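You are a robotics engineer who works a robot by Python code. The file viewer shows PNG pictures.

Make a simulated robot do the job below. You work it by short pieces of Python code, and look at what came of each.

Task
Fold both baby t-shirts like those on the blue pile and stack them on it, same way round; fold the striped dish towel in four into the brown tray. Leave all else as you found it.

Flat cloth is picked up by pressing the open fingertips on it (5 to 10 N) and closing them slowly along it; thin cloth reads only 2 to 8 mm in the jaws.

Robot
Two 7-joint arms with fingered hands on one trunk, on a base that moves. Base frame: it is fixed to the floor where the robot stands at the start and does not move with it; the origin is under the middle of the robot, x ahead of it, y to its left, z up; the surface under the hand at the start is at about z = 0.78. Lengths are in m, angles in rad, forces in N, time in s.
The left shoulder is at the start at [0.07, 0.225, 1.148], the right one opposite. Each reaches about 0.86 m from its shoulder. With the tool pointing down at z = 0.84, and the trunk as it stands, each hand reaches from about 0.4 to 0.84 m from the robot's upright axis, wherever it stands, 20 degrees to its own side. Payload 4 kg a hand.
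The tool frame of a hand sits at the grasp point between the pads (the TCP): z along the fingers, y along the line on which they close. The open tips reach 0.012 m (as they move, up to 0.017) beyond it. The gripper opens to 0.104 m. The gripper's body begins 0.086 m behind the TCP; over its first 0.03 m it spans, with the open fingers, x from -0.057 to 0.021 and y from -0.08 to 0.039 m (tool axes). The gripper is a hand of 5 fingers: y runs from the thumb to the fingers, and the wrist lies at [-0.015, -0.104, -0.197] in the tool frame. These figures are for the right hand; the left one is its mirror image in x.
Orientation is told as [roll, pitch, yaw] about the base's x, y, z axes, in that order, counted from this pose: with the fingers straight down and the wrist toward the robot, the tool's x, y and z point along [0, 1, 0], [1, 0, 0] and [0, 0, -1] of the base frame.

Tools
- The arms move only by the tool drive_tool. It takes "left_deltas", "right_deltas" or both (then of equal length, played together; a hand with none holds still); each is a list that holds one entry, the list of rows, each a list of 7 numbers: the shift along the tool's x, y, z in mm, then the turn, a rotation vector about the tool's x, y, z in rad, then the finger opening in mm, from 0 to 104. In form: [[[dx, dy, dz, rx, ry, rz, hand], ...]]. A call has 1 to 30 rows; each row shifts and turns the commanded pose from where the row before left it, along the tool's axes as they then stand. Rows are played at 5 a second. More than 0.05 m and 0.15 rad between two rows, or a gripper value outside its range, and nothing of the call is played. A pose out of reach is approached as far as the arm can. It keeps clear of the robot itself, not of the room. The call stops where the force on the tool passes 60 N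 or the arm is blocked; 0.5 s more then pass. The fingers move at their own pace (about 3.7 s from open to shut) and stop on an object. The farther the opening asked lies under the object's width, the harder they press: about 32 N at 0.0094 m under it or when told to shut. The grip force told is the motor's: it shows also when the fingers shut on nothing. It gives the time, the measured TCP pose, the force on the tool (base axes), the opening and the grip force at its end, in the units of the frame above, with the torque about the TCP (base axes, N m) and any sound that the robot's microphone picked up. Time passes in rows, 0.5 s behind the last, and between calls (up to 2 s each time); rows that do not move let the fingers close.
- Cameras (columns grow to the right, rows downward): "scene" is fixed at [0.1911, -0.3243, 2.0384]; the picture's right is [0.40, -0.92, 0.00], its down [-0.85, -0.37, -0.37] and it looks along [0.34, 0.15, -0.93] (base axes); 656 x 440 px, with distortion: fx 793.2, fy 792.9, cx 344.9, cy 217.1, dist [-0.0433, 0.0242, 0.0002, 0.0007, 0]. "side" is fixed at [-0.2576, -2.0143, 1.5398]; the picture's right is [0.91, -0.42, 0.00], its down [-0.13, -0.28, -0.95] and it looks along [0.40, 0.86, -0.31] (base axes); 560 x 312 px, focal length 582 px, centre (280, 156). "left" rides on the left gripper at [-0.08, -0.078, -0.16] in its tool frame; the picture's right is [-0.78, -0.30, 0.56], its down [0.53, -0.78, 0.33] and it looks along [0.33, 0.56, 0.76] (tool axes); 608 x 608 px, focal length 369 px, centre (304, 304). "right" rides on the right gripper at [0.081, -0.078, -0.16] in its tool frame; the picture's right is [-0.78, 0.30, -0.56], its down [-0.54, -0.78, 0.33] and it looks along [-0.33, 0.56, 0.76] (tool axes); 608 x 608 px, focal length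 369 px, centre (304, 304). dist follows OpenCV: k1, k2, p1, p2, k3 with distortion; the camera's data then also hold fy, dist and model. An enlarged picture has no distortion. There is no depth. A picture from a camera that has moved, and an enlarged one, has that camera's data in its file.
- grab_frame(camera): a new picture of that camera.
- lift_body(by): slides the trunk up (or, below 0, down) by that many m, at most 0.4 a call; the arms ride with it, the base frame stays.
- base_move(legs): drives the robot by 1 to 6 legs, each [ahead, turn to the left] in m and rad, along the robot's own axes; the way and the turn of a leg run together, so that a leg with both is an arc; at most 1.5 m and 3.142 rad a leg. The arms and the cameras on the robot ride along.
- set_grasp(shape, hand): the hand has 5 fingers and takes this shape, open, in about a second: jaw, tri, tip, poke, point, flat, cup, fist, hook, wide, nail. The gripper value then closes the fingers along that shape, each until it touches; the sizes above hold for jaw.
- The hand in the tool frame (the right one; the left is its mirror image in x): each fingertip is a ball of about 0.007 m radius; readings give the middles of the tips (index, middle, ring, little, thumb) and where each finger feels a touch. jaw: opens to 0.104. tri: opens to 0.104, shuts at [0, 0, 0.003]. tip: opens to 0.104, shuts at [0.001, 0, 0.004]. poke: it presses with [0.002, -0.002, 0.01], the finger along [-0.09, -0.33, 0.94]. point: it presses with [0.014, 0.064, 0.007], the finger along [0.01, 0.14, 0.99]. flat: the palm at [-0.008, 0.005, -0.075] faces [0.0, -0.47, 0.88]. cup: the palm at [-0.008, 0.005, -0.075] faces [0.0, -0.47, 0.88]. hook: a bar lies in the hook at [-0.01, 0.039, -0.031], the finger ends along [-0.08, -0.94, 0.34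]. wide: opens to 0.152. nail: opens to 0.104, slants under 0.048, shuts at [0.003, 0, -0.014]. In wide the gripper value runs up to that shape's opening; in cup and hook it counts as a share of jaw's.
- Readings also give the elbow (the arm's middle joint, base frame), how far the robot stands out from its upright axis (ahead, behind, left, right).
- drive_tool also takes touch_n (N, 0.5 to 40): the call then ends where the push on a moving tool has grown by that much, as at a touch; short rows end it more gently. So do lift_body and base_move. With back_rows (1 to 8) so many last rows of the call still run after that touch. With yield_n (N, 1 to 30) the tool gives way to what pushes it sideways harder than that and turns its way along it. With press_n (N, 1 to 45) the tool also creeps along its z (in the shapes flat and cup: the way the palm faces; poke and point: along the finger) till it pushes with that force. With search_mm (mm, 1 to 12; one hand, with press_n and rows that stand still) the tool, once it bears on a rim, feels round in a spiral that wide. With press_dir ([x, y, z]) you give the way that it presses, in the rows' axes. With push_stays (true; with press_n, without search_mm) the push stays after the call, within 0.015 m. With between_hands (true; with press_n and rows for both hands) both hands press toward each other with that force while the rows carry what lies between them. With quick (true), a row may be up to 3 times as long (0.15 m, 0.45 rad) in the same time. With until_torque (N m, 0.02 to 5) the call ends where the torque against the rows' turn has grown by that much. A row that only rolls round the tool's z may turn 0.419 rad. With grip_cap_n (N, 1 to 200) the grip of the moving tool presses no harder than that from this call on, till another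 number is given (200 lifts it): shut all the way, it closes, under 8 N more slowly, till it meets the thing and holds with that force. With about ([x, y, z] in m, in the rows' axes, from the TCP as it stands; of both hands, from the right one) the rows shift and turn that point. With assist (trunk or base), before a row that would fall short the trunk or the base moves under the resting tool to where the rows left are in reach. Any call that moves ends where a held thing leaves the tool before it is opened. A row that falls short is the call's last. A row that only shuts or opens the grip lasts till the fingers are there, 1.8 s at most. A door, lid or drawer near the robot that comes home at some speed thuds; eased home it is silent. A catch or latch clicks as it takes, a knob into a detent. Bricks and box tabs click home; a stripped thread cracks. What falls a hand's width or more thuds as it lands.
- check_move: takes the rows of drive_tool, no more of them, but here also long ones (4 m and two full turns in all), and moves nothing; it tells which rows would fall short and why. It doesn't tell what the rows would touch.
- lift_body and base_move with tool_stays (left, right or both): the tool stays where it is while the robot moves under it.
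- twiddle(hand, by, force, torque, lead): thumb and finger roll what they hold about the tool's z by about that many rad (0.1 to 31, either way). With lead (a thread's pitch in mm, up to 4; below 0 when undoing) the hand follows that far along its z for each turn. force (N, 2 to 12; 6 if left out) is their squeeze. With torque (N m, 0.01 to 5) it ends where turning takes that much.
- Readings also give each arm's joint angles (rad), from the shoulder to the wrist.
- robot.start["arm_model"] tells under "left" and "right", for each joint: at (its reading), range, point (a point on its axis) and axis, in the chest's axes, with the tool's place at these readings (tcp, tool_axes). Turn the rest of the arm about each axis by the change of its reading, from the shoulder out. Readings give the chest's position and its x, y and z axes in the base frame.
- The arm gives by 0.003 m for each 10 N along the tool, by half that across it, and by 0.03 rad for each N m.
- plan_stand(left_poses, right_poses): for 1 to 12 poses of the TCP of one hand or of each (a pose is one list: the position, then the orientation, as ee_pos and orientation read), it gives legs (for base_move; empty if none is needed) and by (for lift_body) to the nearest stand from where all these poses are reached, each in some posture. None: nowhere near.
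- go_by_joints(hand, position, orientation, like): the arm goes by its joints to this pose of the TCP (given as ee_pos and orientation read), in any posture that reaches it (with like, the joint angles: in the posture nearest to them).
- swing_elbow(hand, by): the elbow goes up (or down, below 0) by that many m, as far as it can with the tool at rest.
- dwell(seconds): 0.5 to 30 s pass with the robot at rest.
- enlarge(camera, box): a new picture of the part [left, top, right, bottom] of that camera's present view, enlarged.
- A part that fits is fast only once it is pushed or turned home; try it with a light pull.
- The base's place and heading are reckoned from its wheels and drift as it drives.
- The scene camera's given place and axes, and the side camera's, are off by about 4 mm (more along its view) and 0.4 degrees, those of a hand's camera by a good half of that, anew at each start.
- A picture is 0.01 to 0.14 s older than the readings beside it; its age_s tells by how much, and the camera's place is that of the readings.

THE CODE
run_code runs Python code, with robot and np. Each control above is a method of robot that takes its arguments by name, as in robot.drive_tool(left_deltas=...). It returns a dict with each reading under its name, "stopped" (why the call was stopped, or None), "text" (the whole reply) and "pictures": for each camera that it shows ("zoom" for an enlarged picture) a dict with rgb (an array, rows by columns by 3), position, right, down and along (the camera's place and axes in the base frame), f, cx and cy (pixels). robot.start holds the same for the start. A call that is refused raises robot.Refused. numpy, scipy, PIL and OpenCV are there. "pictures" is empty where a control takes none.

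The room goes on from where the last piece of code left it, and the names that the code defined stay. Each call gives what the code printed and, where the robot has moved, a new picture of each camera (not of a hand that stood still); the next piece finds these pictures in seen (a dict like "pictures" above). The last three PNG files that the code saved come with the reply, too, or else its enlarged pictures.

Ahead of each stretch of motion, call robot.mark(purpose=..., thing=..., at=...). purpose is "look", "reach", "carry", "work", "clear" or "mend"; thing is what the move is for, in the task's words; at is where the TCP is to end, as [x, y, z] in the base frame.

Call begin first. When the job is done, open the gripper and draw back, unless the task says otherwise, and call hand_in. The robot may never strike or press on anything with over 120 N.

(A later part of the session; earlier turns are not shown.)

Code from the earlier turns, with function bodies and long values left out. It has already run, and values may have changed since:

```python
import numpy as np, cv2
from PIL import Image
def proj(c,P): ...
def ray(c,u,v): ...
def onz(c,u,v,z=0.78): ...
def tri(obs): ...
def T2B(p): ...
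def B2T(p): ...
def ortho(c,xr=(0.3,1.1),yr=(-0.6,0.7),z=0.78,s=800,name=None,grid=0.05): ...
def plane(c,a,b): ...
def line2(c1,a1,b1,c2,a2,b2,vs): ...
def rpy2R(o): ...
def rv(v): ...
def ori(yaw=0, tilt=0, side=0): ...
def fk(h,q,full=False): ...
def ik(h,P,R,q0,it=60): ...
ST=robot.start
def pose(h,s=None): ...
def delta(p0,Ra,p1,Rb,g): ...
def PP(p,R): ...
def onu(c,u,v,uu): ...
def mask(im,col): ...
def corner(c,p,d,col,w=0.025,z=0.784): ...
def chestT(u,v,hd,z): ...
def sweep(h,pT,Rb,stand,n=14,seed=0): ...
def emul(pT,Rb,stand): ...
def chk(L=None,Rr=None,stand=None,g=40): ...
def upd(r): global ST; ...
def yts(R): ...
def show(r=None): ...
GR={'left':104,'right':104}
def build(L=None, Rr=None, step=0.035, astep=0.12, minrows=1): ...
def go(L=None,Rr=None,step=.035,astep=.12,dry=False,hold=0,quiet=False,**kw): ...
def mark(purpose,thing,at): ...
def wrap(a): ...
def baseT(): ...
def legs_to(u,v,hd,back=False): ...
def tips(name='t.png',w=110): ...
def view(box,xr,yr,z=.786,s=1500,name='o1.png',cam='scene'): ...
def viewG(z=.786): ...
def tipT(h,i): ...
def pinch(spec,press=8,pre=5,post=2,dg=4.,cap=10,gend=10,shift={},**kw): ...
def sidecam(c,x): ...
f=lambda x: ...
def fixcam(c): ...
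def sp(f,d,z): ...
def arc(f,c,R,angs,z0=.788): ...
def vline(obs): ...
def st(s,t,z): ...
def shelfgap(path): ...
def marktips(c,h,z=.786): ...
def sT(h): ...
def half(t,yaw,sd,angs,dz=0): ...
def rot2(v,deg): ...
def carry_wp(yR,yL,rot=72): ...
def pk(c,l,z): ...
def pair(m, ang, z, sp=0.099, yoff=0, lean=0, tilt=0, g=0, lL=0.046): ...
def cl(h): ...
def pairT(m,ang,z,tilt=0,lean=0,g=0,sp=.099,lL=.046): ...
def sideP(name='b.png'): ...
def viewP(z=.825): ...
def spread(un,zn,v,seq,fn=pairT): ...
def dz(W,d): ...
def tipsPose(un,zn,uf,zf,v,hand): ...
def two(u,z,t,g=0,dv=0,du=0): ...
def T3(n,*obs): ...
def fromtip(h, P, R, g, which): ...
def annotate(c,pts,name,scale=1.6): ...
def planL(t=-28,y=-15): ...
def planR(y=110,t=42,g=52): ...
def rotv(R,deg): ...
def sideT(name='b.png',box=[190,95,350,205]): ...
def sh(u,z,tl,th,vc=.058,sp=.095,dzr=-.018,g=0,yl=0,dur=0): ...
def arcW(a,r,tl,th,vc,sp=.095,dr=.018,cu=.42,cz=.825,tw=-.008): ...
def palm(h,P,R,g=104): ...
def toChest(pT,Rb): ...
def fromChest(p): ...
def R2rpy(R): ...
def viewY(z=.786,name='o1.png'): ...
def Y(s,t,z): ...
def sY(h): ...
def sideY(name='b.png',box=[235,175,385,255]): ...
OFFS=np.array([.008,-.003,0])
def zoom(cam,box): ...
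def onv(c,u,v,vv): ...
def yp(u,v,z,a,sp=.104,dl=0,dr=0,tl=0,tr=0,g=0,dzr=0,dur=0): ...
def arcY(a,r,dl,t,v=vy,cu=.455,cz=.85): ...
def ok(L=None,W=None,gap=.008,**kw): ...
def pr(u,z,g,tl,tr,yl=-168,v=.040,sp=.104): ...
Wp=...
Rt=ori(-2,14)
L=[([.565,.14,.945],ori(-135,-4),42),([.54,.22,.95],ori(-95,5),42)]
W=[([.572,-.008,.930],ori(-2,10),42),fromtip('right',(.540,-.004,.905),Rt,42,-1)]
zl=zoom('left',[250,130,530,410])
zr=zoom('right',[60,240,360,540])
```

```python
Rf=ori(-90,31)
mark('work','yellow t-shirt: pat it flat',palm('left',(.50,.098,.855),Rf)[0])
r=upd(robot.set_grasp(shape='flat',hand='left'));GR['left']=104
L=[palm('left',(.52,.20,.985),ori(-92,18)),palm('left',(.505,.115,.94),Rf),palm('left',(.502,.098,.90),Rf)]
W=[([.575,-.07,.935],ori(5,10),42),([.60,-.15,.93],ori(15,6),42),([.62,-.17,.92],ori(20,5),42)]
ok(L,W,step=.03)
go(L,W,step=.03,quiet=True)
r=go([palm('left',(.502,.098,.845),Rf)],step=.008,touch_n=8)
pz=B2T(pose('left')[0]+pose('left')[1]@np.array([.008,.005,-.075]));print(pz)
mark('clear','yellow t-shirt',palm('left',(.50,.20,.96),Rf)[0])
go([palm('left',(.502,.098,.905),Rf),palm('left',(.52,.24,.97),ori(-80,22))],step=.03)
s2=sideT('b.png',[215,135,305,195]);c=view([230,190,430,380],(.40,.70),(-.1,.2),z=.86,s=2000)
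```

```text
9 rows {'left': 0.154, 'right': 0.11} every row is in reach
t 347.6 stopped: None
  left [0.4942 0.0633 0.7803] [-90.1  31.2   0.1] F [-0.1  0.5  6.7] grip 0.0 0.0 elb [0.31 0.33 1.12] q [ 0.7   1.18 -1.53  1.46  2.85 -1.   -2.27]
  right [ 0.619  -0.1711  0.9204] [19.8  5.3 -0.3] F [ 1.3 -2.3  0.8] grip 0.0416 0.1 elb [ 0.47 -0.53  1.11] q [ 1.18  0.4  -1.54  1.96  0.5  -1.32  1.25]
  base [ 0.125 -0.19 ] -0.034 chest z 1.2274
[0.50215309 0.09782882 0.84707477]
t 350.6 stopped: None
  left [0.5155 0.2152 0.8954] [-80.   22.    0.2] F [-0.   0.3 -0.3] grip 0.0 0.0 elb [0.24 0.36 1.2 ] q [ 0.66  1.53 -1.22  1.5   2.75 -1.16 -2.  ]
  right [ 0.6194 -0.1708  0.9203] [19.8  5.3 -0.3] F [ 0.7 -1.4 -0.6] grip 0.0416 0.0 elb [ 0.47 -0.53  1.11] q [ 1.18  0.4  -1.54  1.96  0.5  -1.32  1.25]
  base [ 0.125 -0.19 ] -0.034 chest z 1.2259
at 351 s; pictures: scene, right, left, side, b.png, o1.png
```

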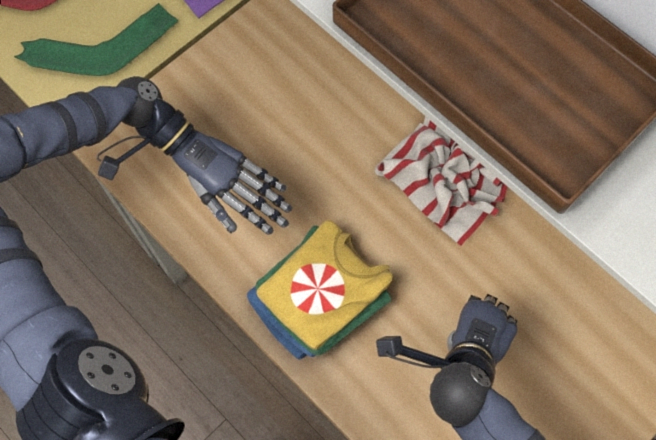

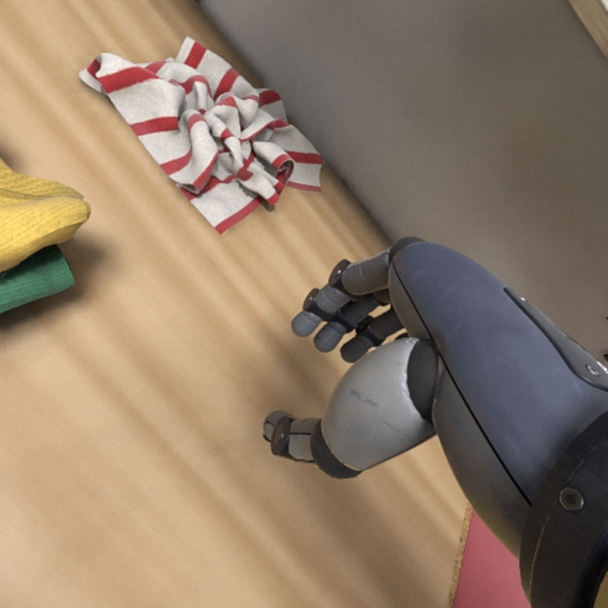

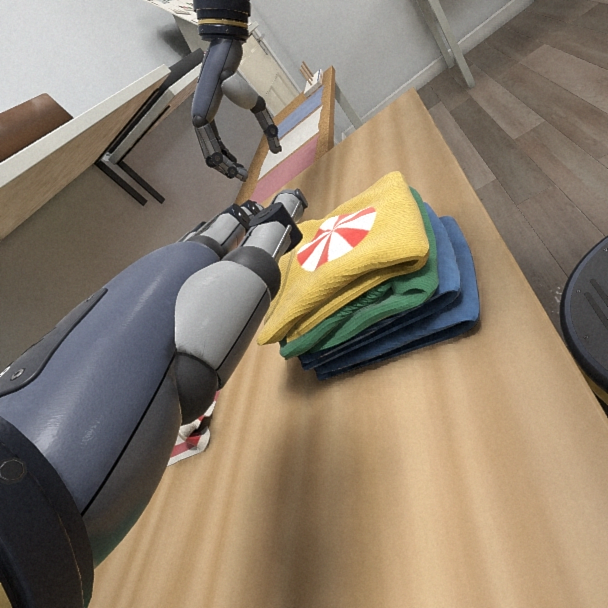

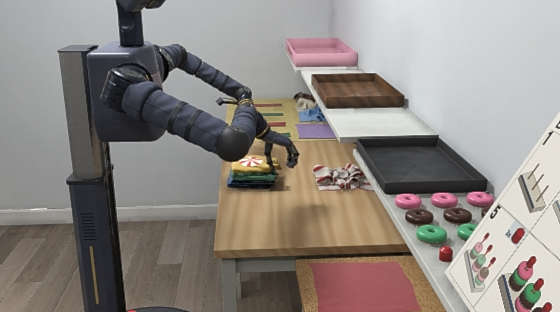

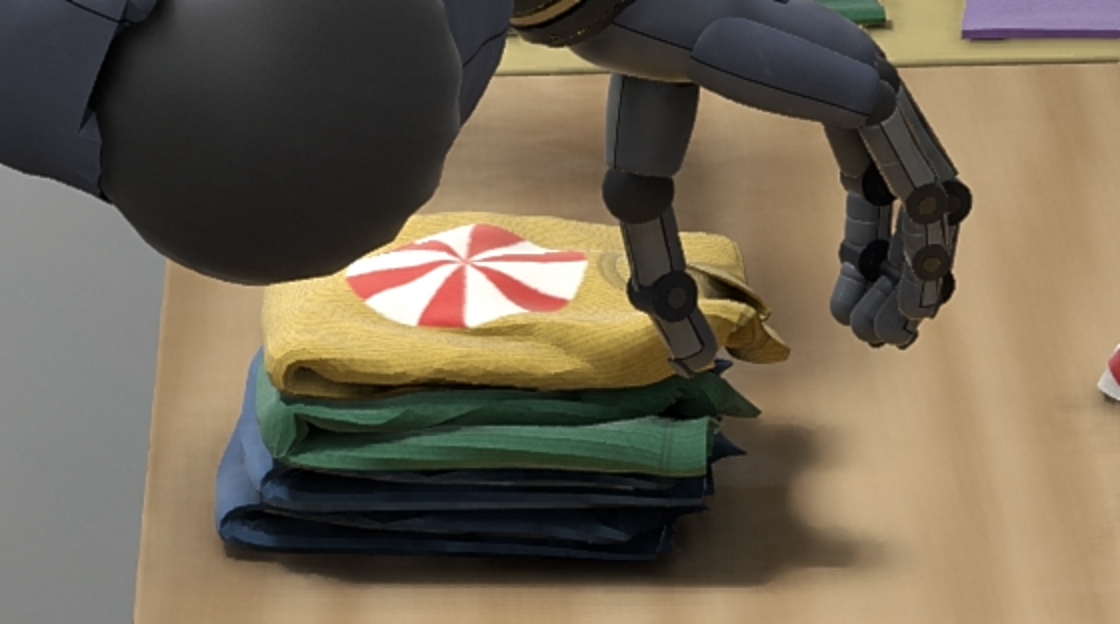

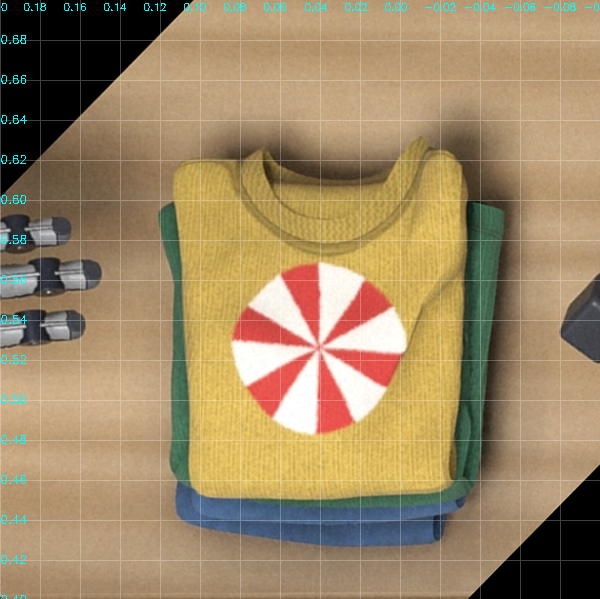

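```python
zr=zoom('right',[70,10,330,270]);zs=zoom('scene',[365,110,525,250]);s2=zoom('side',[305,155,385,200])
Image.fromarray(zr['rgb']).resize((1094,1094),Image.BICUBIC).save('a.png');Image.fromarray(zs['rgb']).resize((1312,880),Image.BICUBIC).save('c.png');Image.fromarray(s2['rgb']).resize((1120,624),Image.BICUBIC).save('b.png')
```

```text
at 351 s; pictures: a.png, c.png, b.png
```

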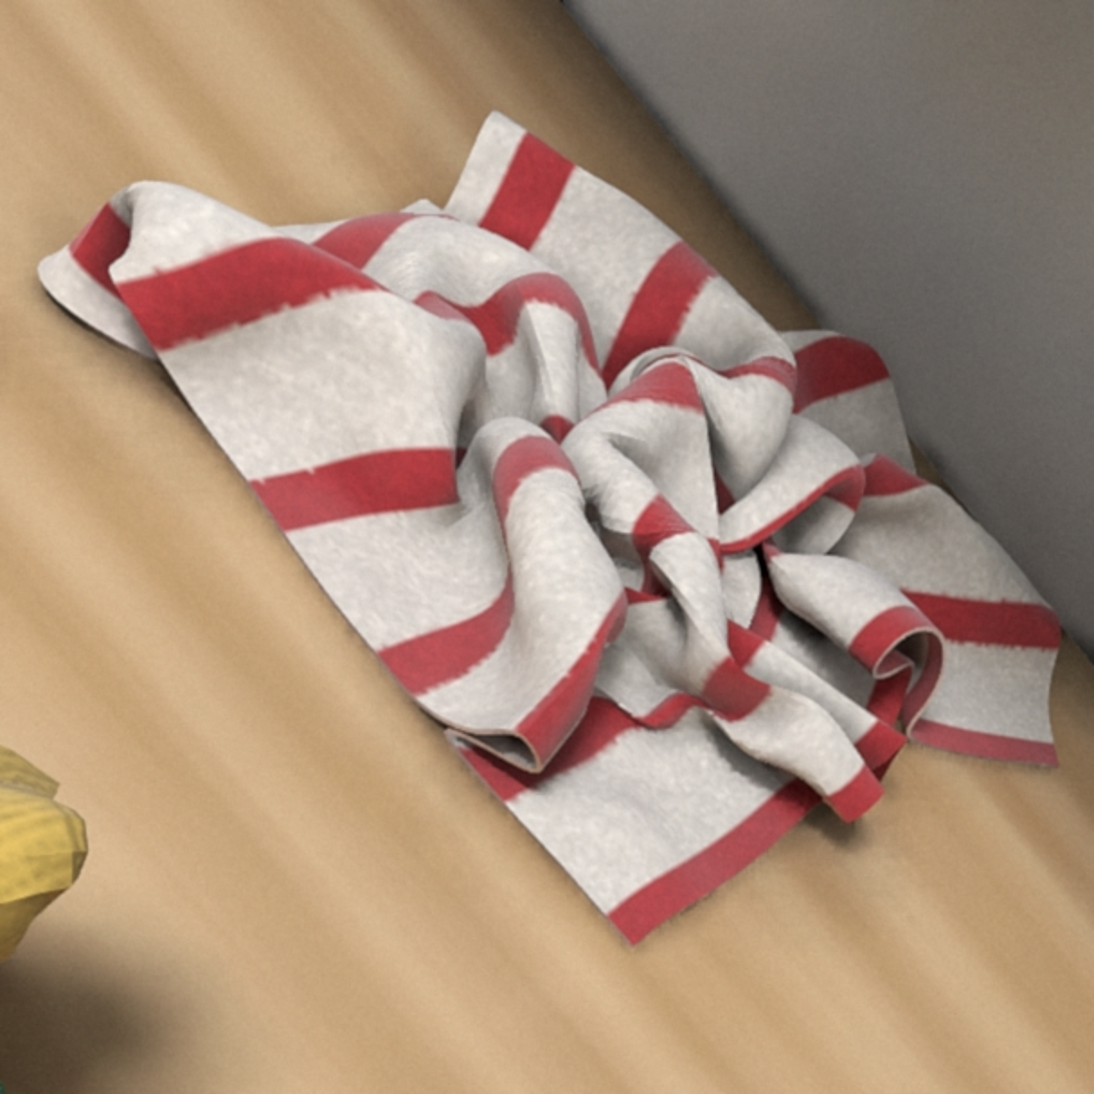

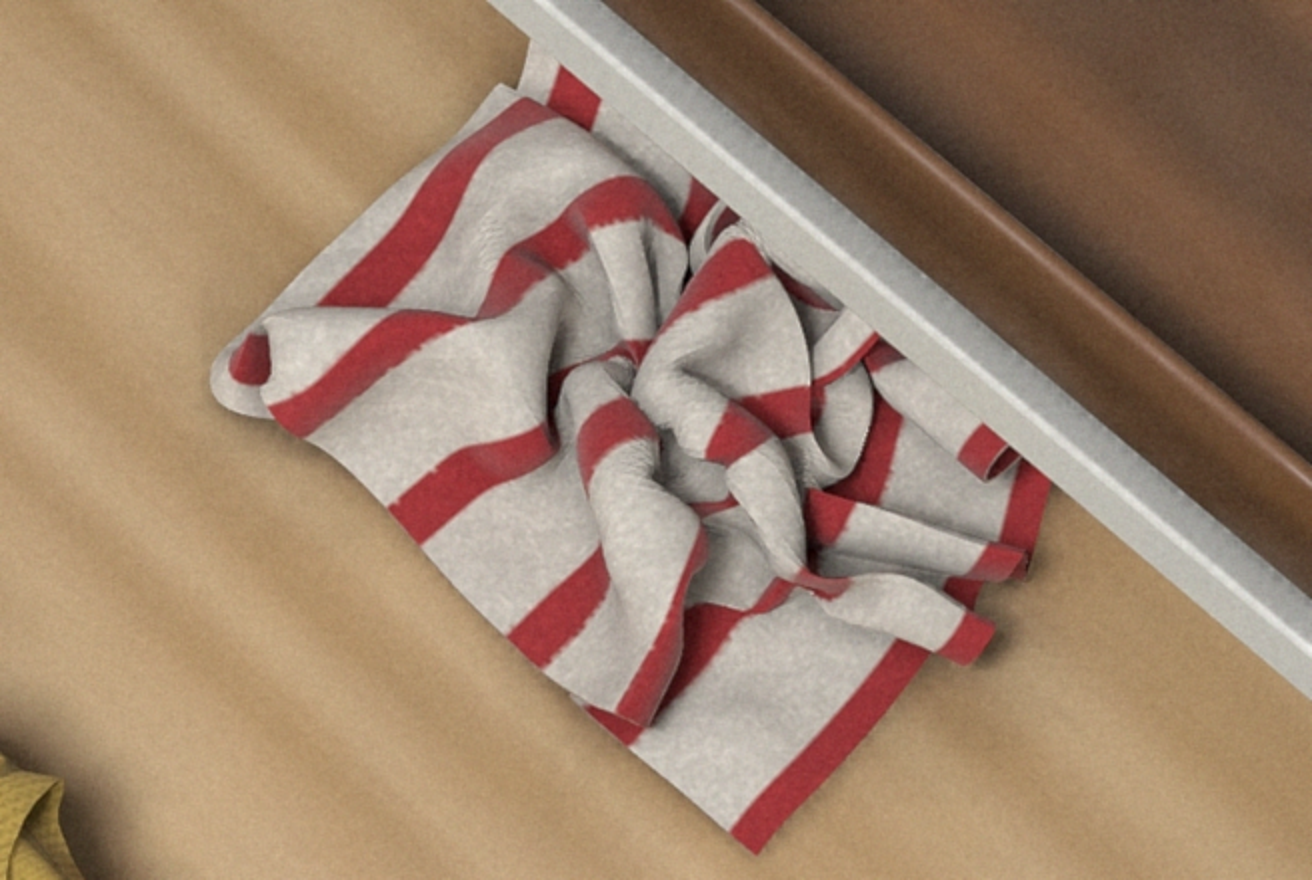

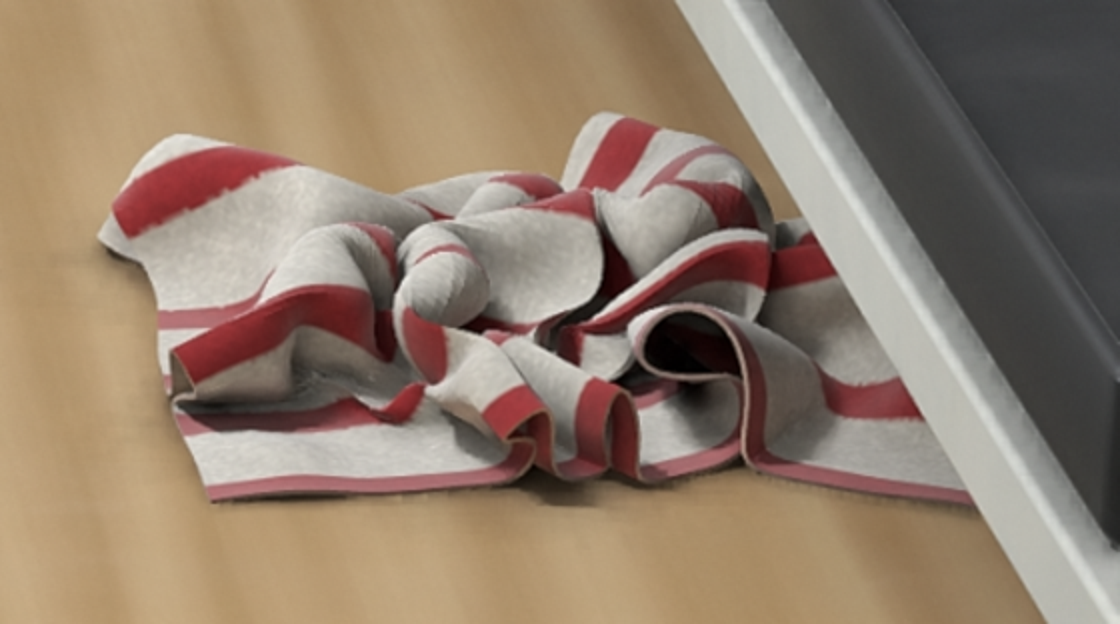

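```python
k=1.8
T3('NR',(zr,632/k,945/k),(zs,757/2,855/2),(s2,212/2,501/2))
T3('NR stripe2',(zr,506/k,800/k),(zs,630/2,745/2),(s2,184/2,435/2))
T3('NR pleat foot',(zr,445/k,730/k),(zs,570/2,692/2))
T3('NR pleat tip',(zr,540/k,770/k),(zs,648/2,727/2),(s2,192/2,385/2))
T3('NL',(zr,40/k,272/k),(zs,212/2,392/2),(s2,98/2,238/2))
T3('NL looptop',(zr,135/k,185/k),(zs,268/2,315/2),(s2,165/2,137/2))
T3('NL stripe6',(zr,118/k,285/k),(zs,270/2,408/2),(s2,112/2,210/2))
T3('NL stripe6b',(zr,157/k,350/k),(zs,302/2,437/2),(s2,130/2,240/2))
T3('s5',(zr,252/k,482/k),(zs,388/2,510/2));T3('s4',(zr,378/k,655/k),(zs,508/2,637/2))
print('FR',B2T(onz(zr,1057/k,767/k,.782)).round(3))
T3('FL',(zr,494/k,111/k),(s2,605/2,112/2))
ortho(zs,(.72,.98),(-.1,.2),z=.785,s=3000,name='o1.png',grid=.02);
```

```text
NR [ 0.7667 -0.0555  0.7802] [[-2.8, 1.0], [1.1, 0.7], [1.7, -1.5]]
NR stripe2 [ 0.7652 -0.0106  0.7812] [[-3.4, 1.4], [1.1, 0.8], [2.2, -1.9]]
NR pleat foot [0.7643 0.0105 0.7838] [[-2.1, -1.4], [1.9, 0.5]]
NR pleat tip [ 0.7667 -0.0131  0.7959] [[-3.0, 0.8], [0.8, 1.1], [2.1, -1.6]]
NL [0.7596 0.1416 0.7825] [[-5.2, 5.3], [1.4, -0.6], [2.6, -3.6]]
NL looptop [0.7764 0.1383 0.8106] [[-2.7, -1.5], [1.6, 0.3], [0.5, 0.2]]
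NL stripe6 [0.7615 0.1227 0.7975] [[-4.8, 5.4], [0.7, 0.0], [3.1, -3.8]]
NL stripe6b [0.7644 0.1119 0.7914] [[-4.5, 2.4], [1.9, -0.4], [1.4, -2.0]]
s5 [0.7677 0.0816 0.7852] [[-3.0, -1.4], [2.3, 0.1]]
s4 [0.7644 0.0335 0.7831] [[-2.2, -1.2], [1.8, 0.3]]
FR [ 0.964 -0.077  0.782]
FL [0.9017 0.1523 0.8116] [[-1.9, 4.3], [1.5, -3.3]]
at 351 s; pictures: o1.png
```

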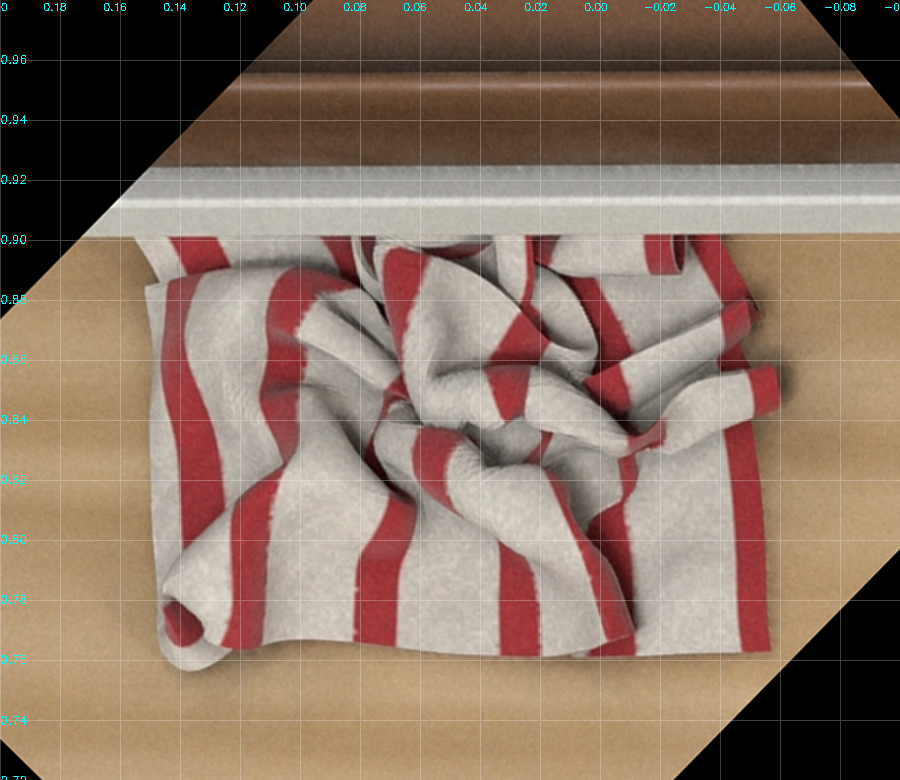

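```python
show()
print(GR,OFFS)
c=zoom('scene',[0,0,656,440]);Image.fromarray(c['rgb']).save('a.png')
c2=zoom('side',[0,0,560,312]);Image.fromarray(c2['rgb']).save('b.png')
ortho(c,(0.3,1.1),(-0.6,0.7),z=0.785,s=800,name='o1.png')
```

```text
t 350.6 stopped: None
  left [0.5155 0.2152 0.8954] [-80.   22.    0.2] F [-0.   0.3 -0.3] grip 0.0 0.0 elb [0.24 0.36 1.2 ] q [ 0.66  1.53 -1.22  1.5   2.75 -1.16 -2.  ]
  right [ 0.6194 -0.1708  0.9203] [19.8  5.3 -0.3] F [ 0.7 -1.4 -0.6] grip 0.0416 0.0 elb [ 0.47 -0.53  1.11] q [ 1.18  0.4  -1.54  1.96  0.5  -1.32  1.25]
  base [ 0.125 -0.19 ] -0.034 chest z 1.2259
{'left': 104.0, 'right': 42.0} [ 0.008 -0.003  0.   ]
at 351 s; pictures: a.png, b.png, o1.png
```

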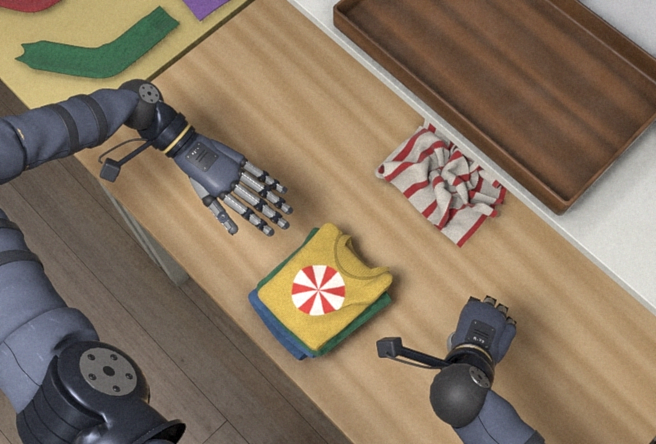

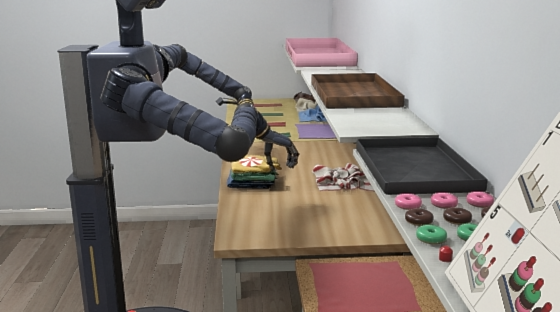

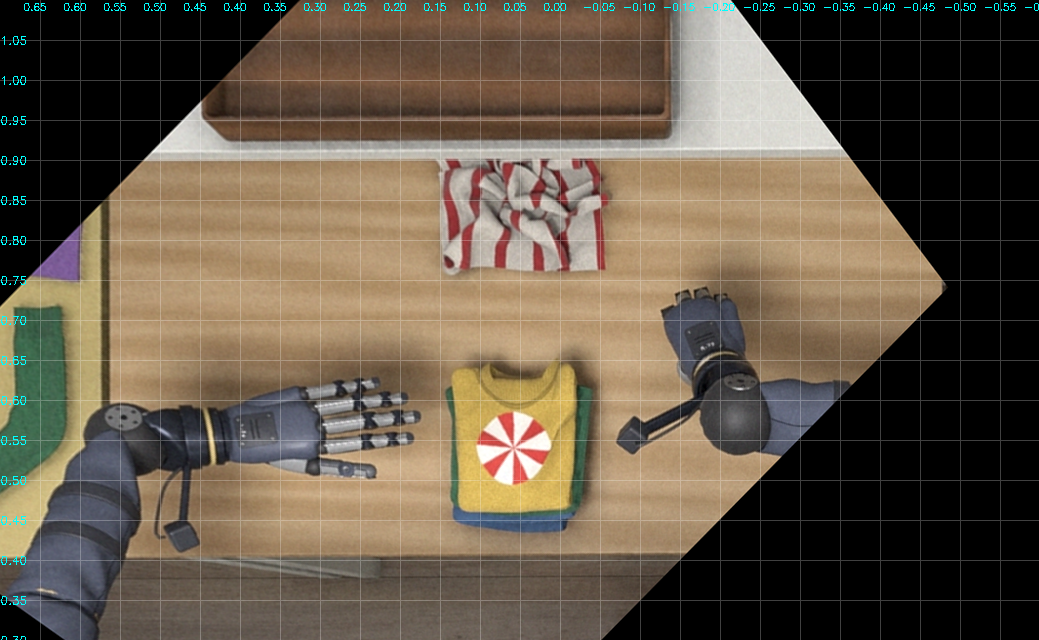

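```python
cs=zoom('scene',[365,110,525,260]);Image.fromarray(cs['rgb']).resize((960,900),Image.BICUBIC).save('a.png')
sd=sideT('b.png',[295,145,395,205])
r=robot.grab_frame(camera='right')['pictures']['right'];l=robot.grab_frame(camera='left')['pictures']['left']
Image.fromarray(np.hstack([l['rgb'],r['rgb']])).save('c.png')
```

```text
at 351 s; pictures: a.png, b.png, c.png
```

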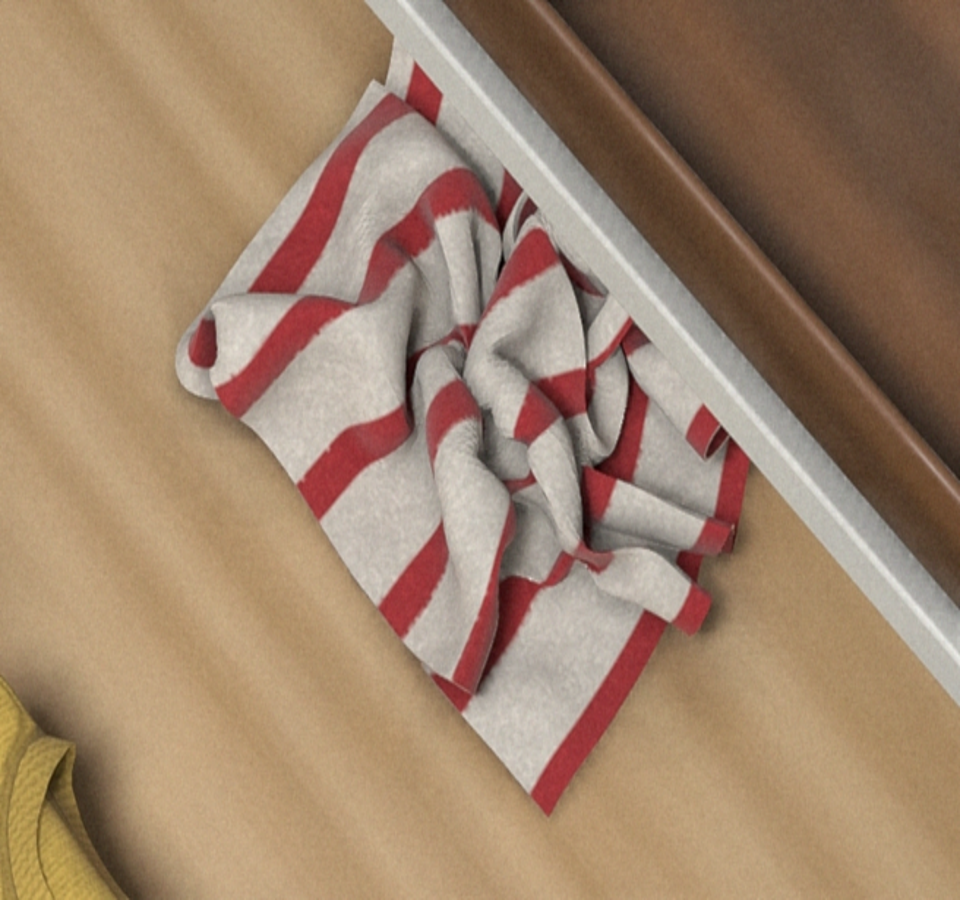

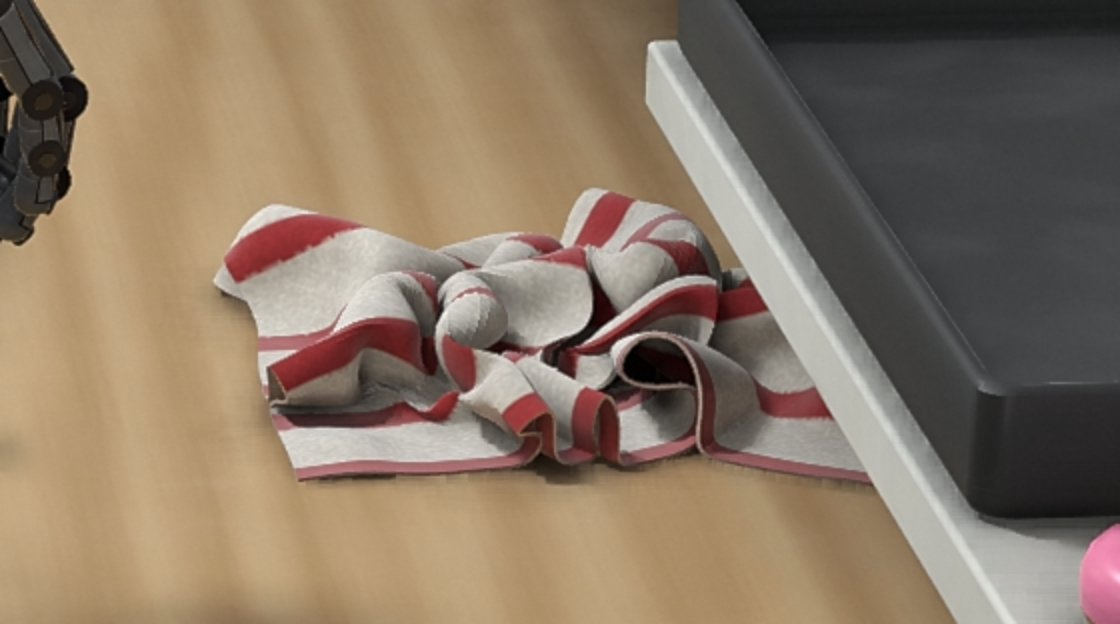

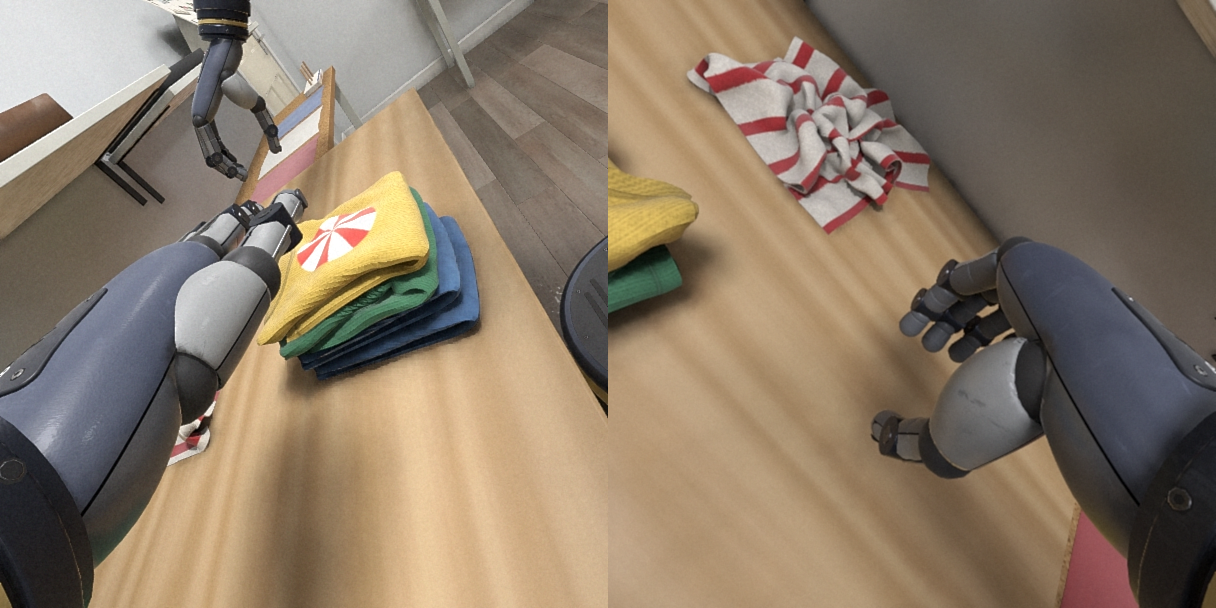

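```python
a=ortho(cs,(0.73,0.93),(-0.10,0.18),z=.783,s=3000,grid=.02)
cr=zoom('right',[60,20,340,260])
b=ortho(cr,(0.73,1.01),(-0.10,0.18),z=.783,s=3000,grid=.02)
Image.fromarray(a).save('a.png');Image.fromarray(b).save('b.png')
Image.fromarray(cr['rgb']).resize((1000,int(1000*cr['rgb'].shape[0]/cr['rgb'].shape[1])),Image.BICUBIC).save('c.png')
print(cr['rgb'].shape,cs['rgb'].shape)
```

```text
(608, 608, 3) (444, 656, 3)
at 351 s; pictures: a.png, b.png, c.png
```

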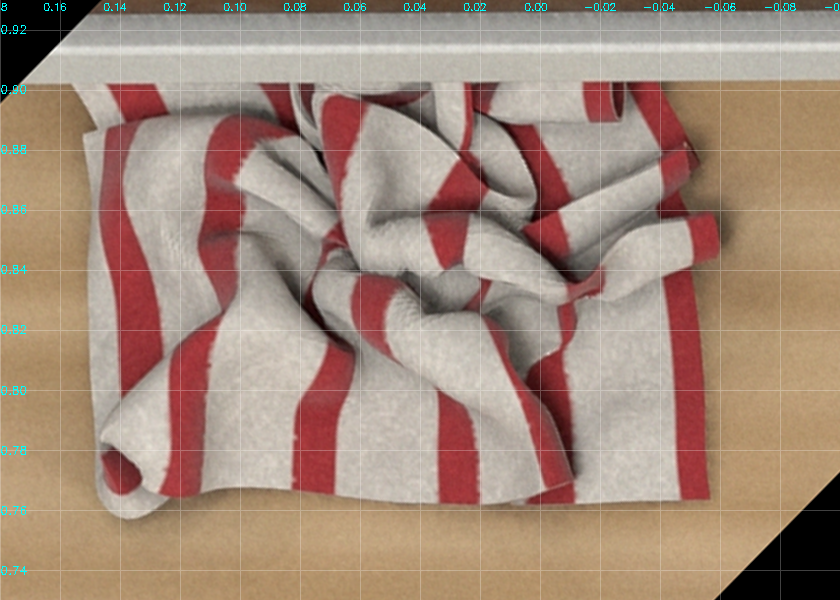

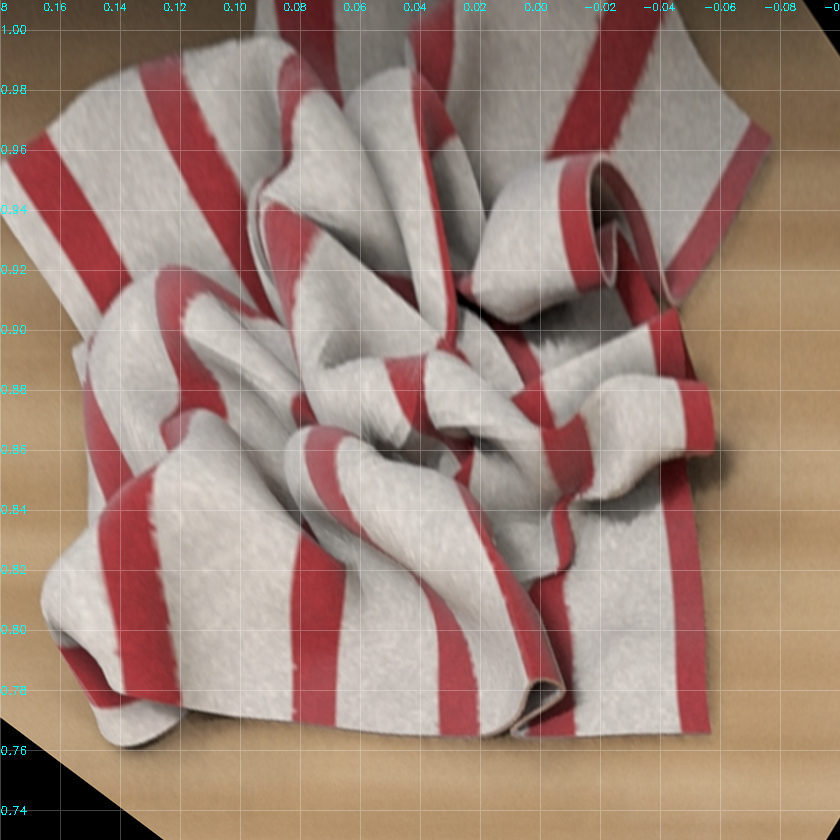

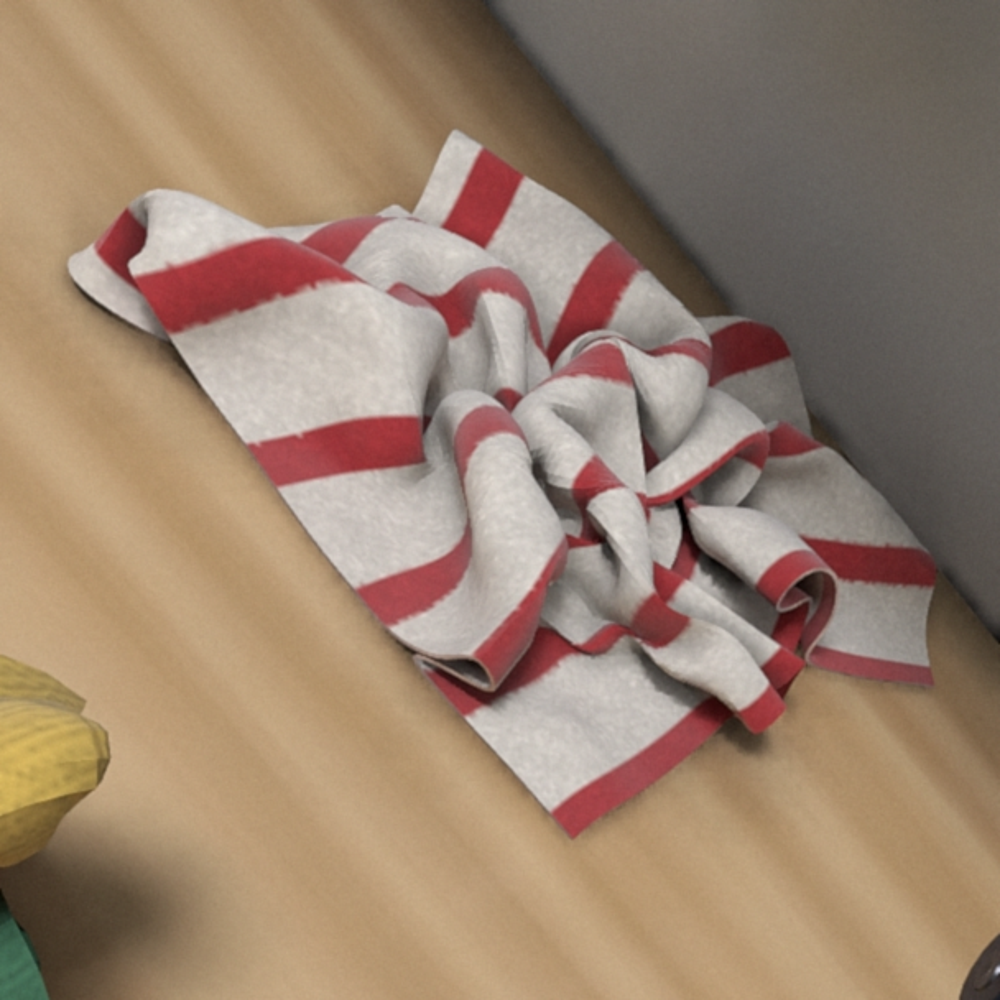

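```python
z1=zoom('right',[65,30,165,130]);Image.fromarray(z1['rgb']).resize((1000,1000),Image.BICUBIC).save('a.png')
z2=zoom('scene',[350,130,460,204]);Image.fromarray(z2['rgb']).resize((1312,880),Image.BICUBIC).save('b.png')
```

```text
at 351 s; pictures: a.png, b.png
```

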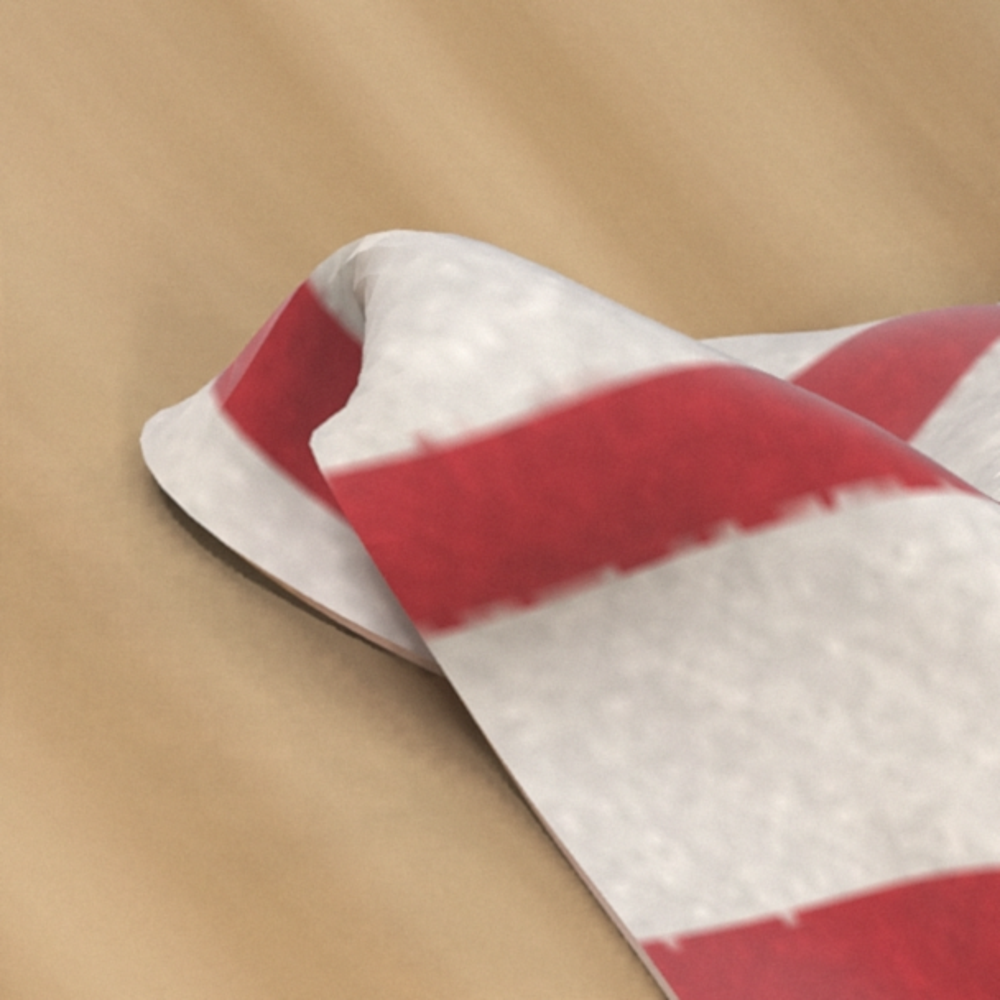

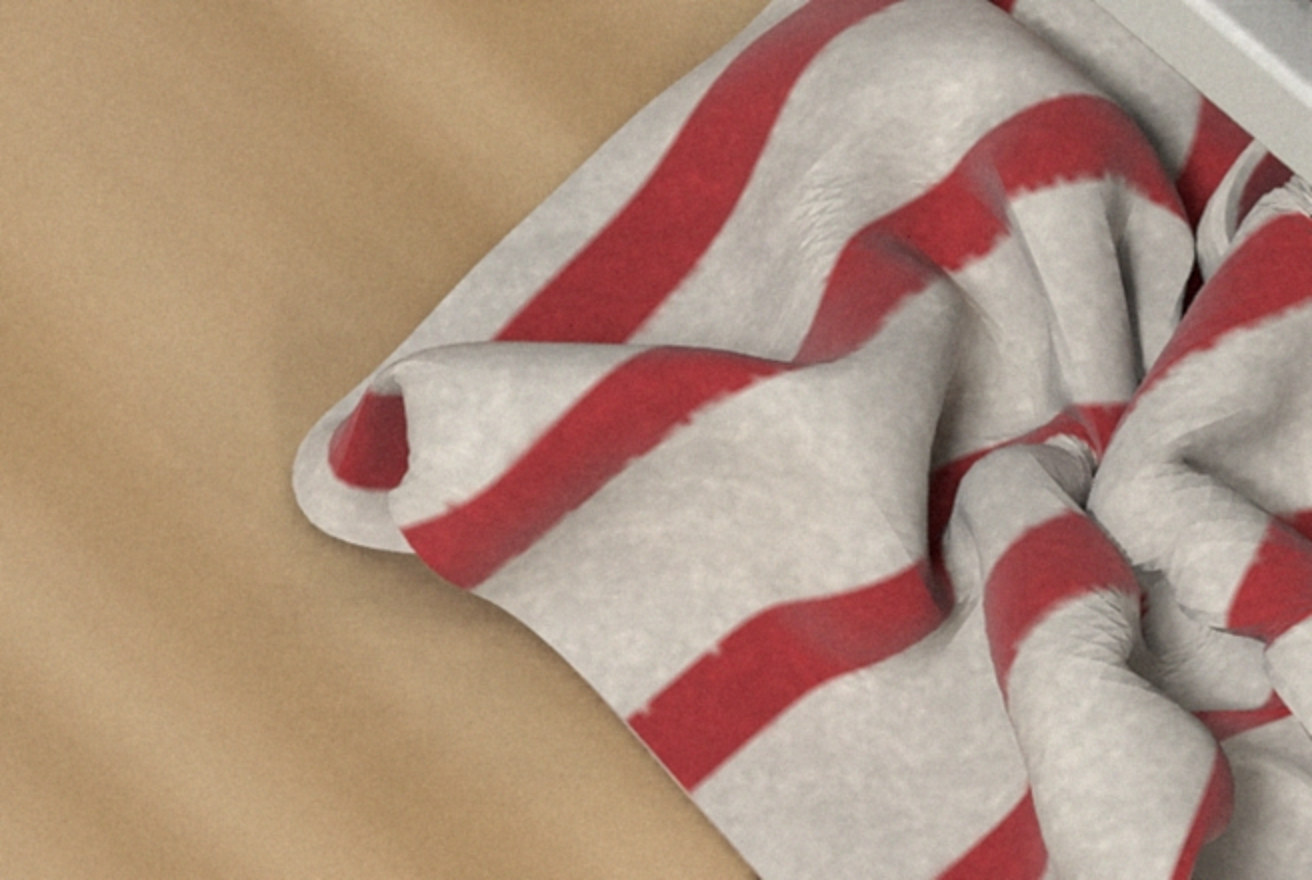

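```python
RR=ori(12,2)
w2=fromtip('right',[.773,-.045,.7945],RR,50,-1);print(w2[0])
w1=(list(np.array(w2[0])+[-.024,-.006,.008]),RR,50)
w0=(list(np.array(w2[0])+[-.04,-.015,.05]),RR,50)
RL=ori(-18,18)
L0=([.70,.20,.89],ori(-40,18),56);L1=([.765,.175,.862],RL,56)
print(chk([L0,L1,fromtip('left',[.762,.139,.79],RL,56,-1)],[w0,w1,w2]))
for S in ([.6,-.15,.92],[.7,-.16,.85]):
    pass
go([L0,L1],[w0,w1],dry=True)
```

```text
[np.float64(0.804162176662229), np.float64(-0.038376274874522796), np.float64(0.7991146517890468)]
right hand would fall short: row 3 (row 3: the arm would meet the robot's body; short by 0.028 m and 0.0 rad; the last pose is in reach with the trunk moved by -0.1 m; with assist the robot looks for a place from which the rows are in reach)
10 rows; shelf gap {'left': 0.082, 'right': 0.058}
every row is in reach
at 351 s; pictures: scene, side
```

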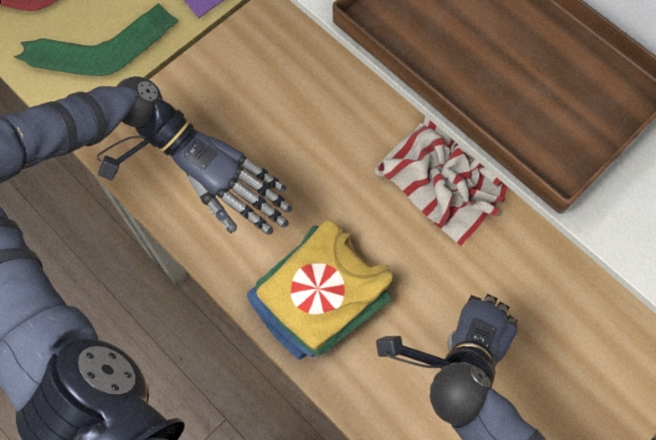

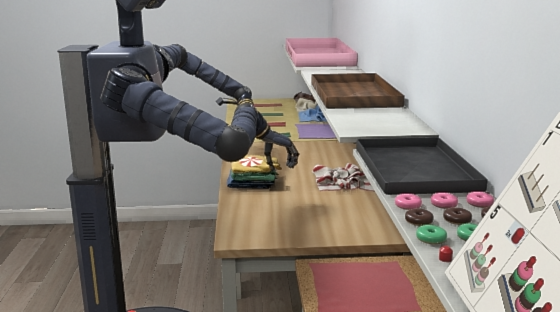

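```python
L2=([.765,.18,.86],RL,56)
print(chk([L0,L1,L2],[w0,w1,w2]))
Lp=fromtip('left',[.762,.139,.79],RL,56,-1);print(Lp[0])
for dv in(.03,.04,.05,.06):
    w3=(list(np.array(w2[0])+[-.01,-dv,.02]),RR,0)
    print(dv,chk([L0,L1,L2,L2,Lp],[w0,w1,w2,w3,w3]))
print(ST['left_fingertips'],ST['right_fingertips'])
```

```text
right hand would fall short: row 3 (row 3: the arm would meet the robot's body; short by 0.028 m and 0.0 rad; the last pose is in reach with the trunk moved by -0.1 m; with assist the robot looks for a place from which the rows are in reach)
[np.float64(0.7926291732100498), np.float64(0.12904797834472556), np.float64(0.8041442926101562)]
0.03 right hand would fall short: row 3 (row 3: the arm would meet the robot's body; short by 0.028 m and 0.0 rad; another posture of the arm reaches the last pose; with assist the robot looks for a place from which the rows are in reach)
0.04 right hand would fall short: row 3 (row 3: the arm would meet the robot's body; short by 0.028 m and 0.0 rad; another posture of the arm reaches the last pose; with assist the robot looks for a place from which the rows are in reach)
0.05 right hand would fall short: row 3, 4 (row 3: the arm would meet the robot's body; short by 0.028 m and 0.0 rad; another posture of the arm reaches the last pose; with assist the robot looks for a place from which the rows are in reach)
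0.06 right hand would fall short: row 3 (row 3: the arm would meet the robot's body; short by 0.028 m and 0.0 rad; another posture of the arm reaches the last pose; with assist the robot looks for a place from which the rows are in reach)
[[-0.0114, 0.0961, -0.0246], [0.0118, 0.1057, -0.02], [0.0324, 0.0975, -0.0235], [0.054, 0.0733, -0.0328], [-0.0406, 0.0573, -0.0473]] [[0.0054, 0.0288, 0.004], [-0.0109, 0.0287, 0.0043], [-0.0275, 0.0287, 0.0], [-0.0418, 0.0307, -0.012], [0.0003, -0.0295, 0.0024]]
at 351 s; pictures: scene, side
```

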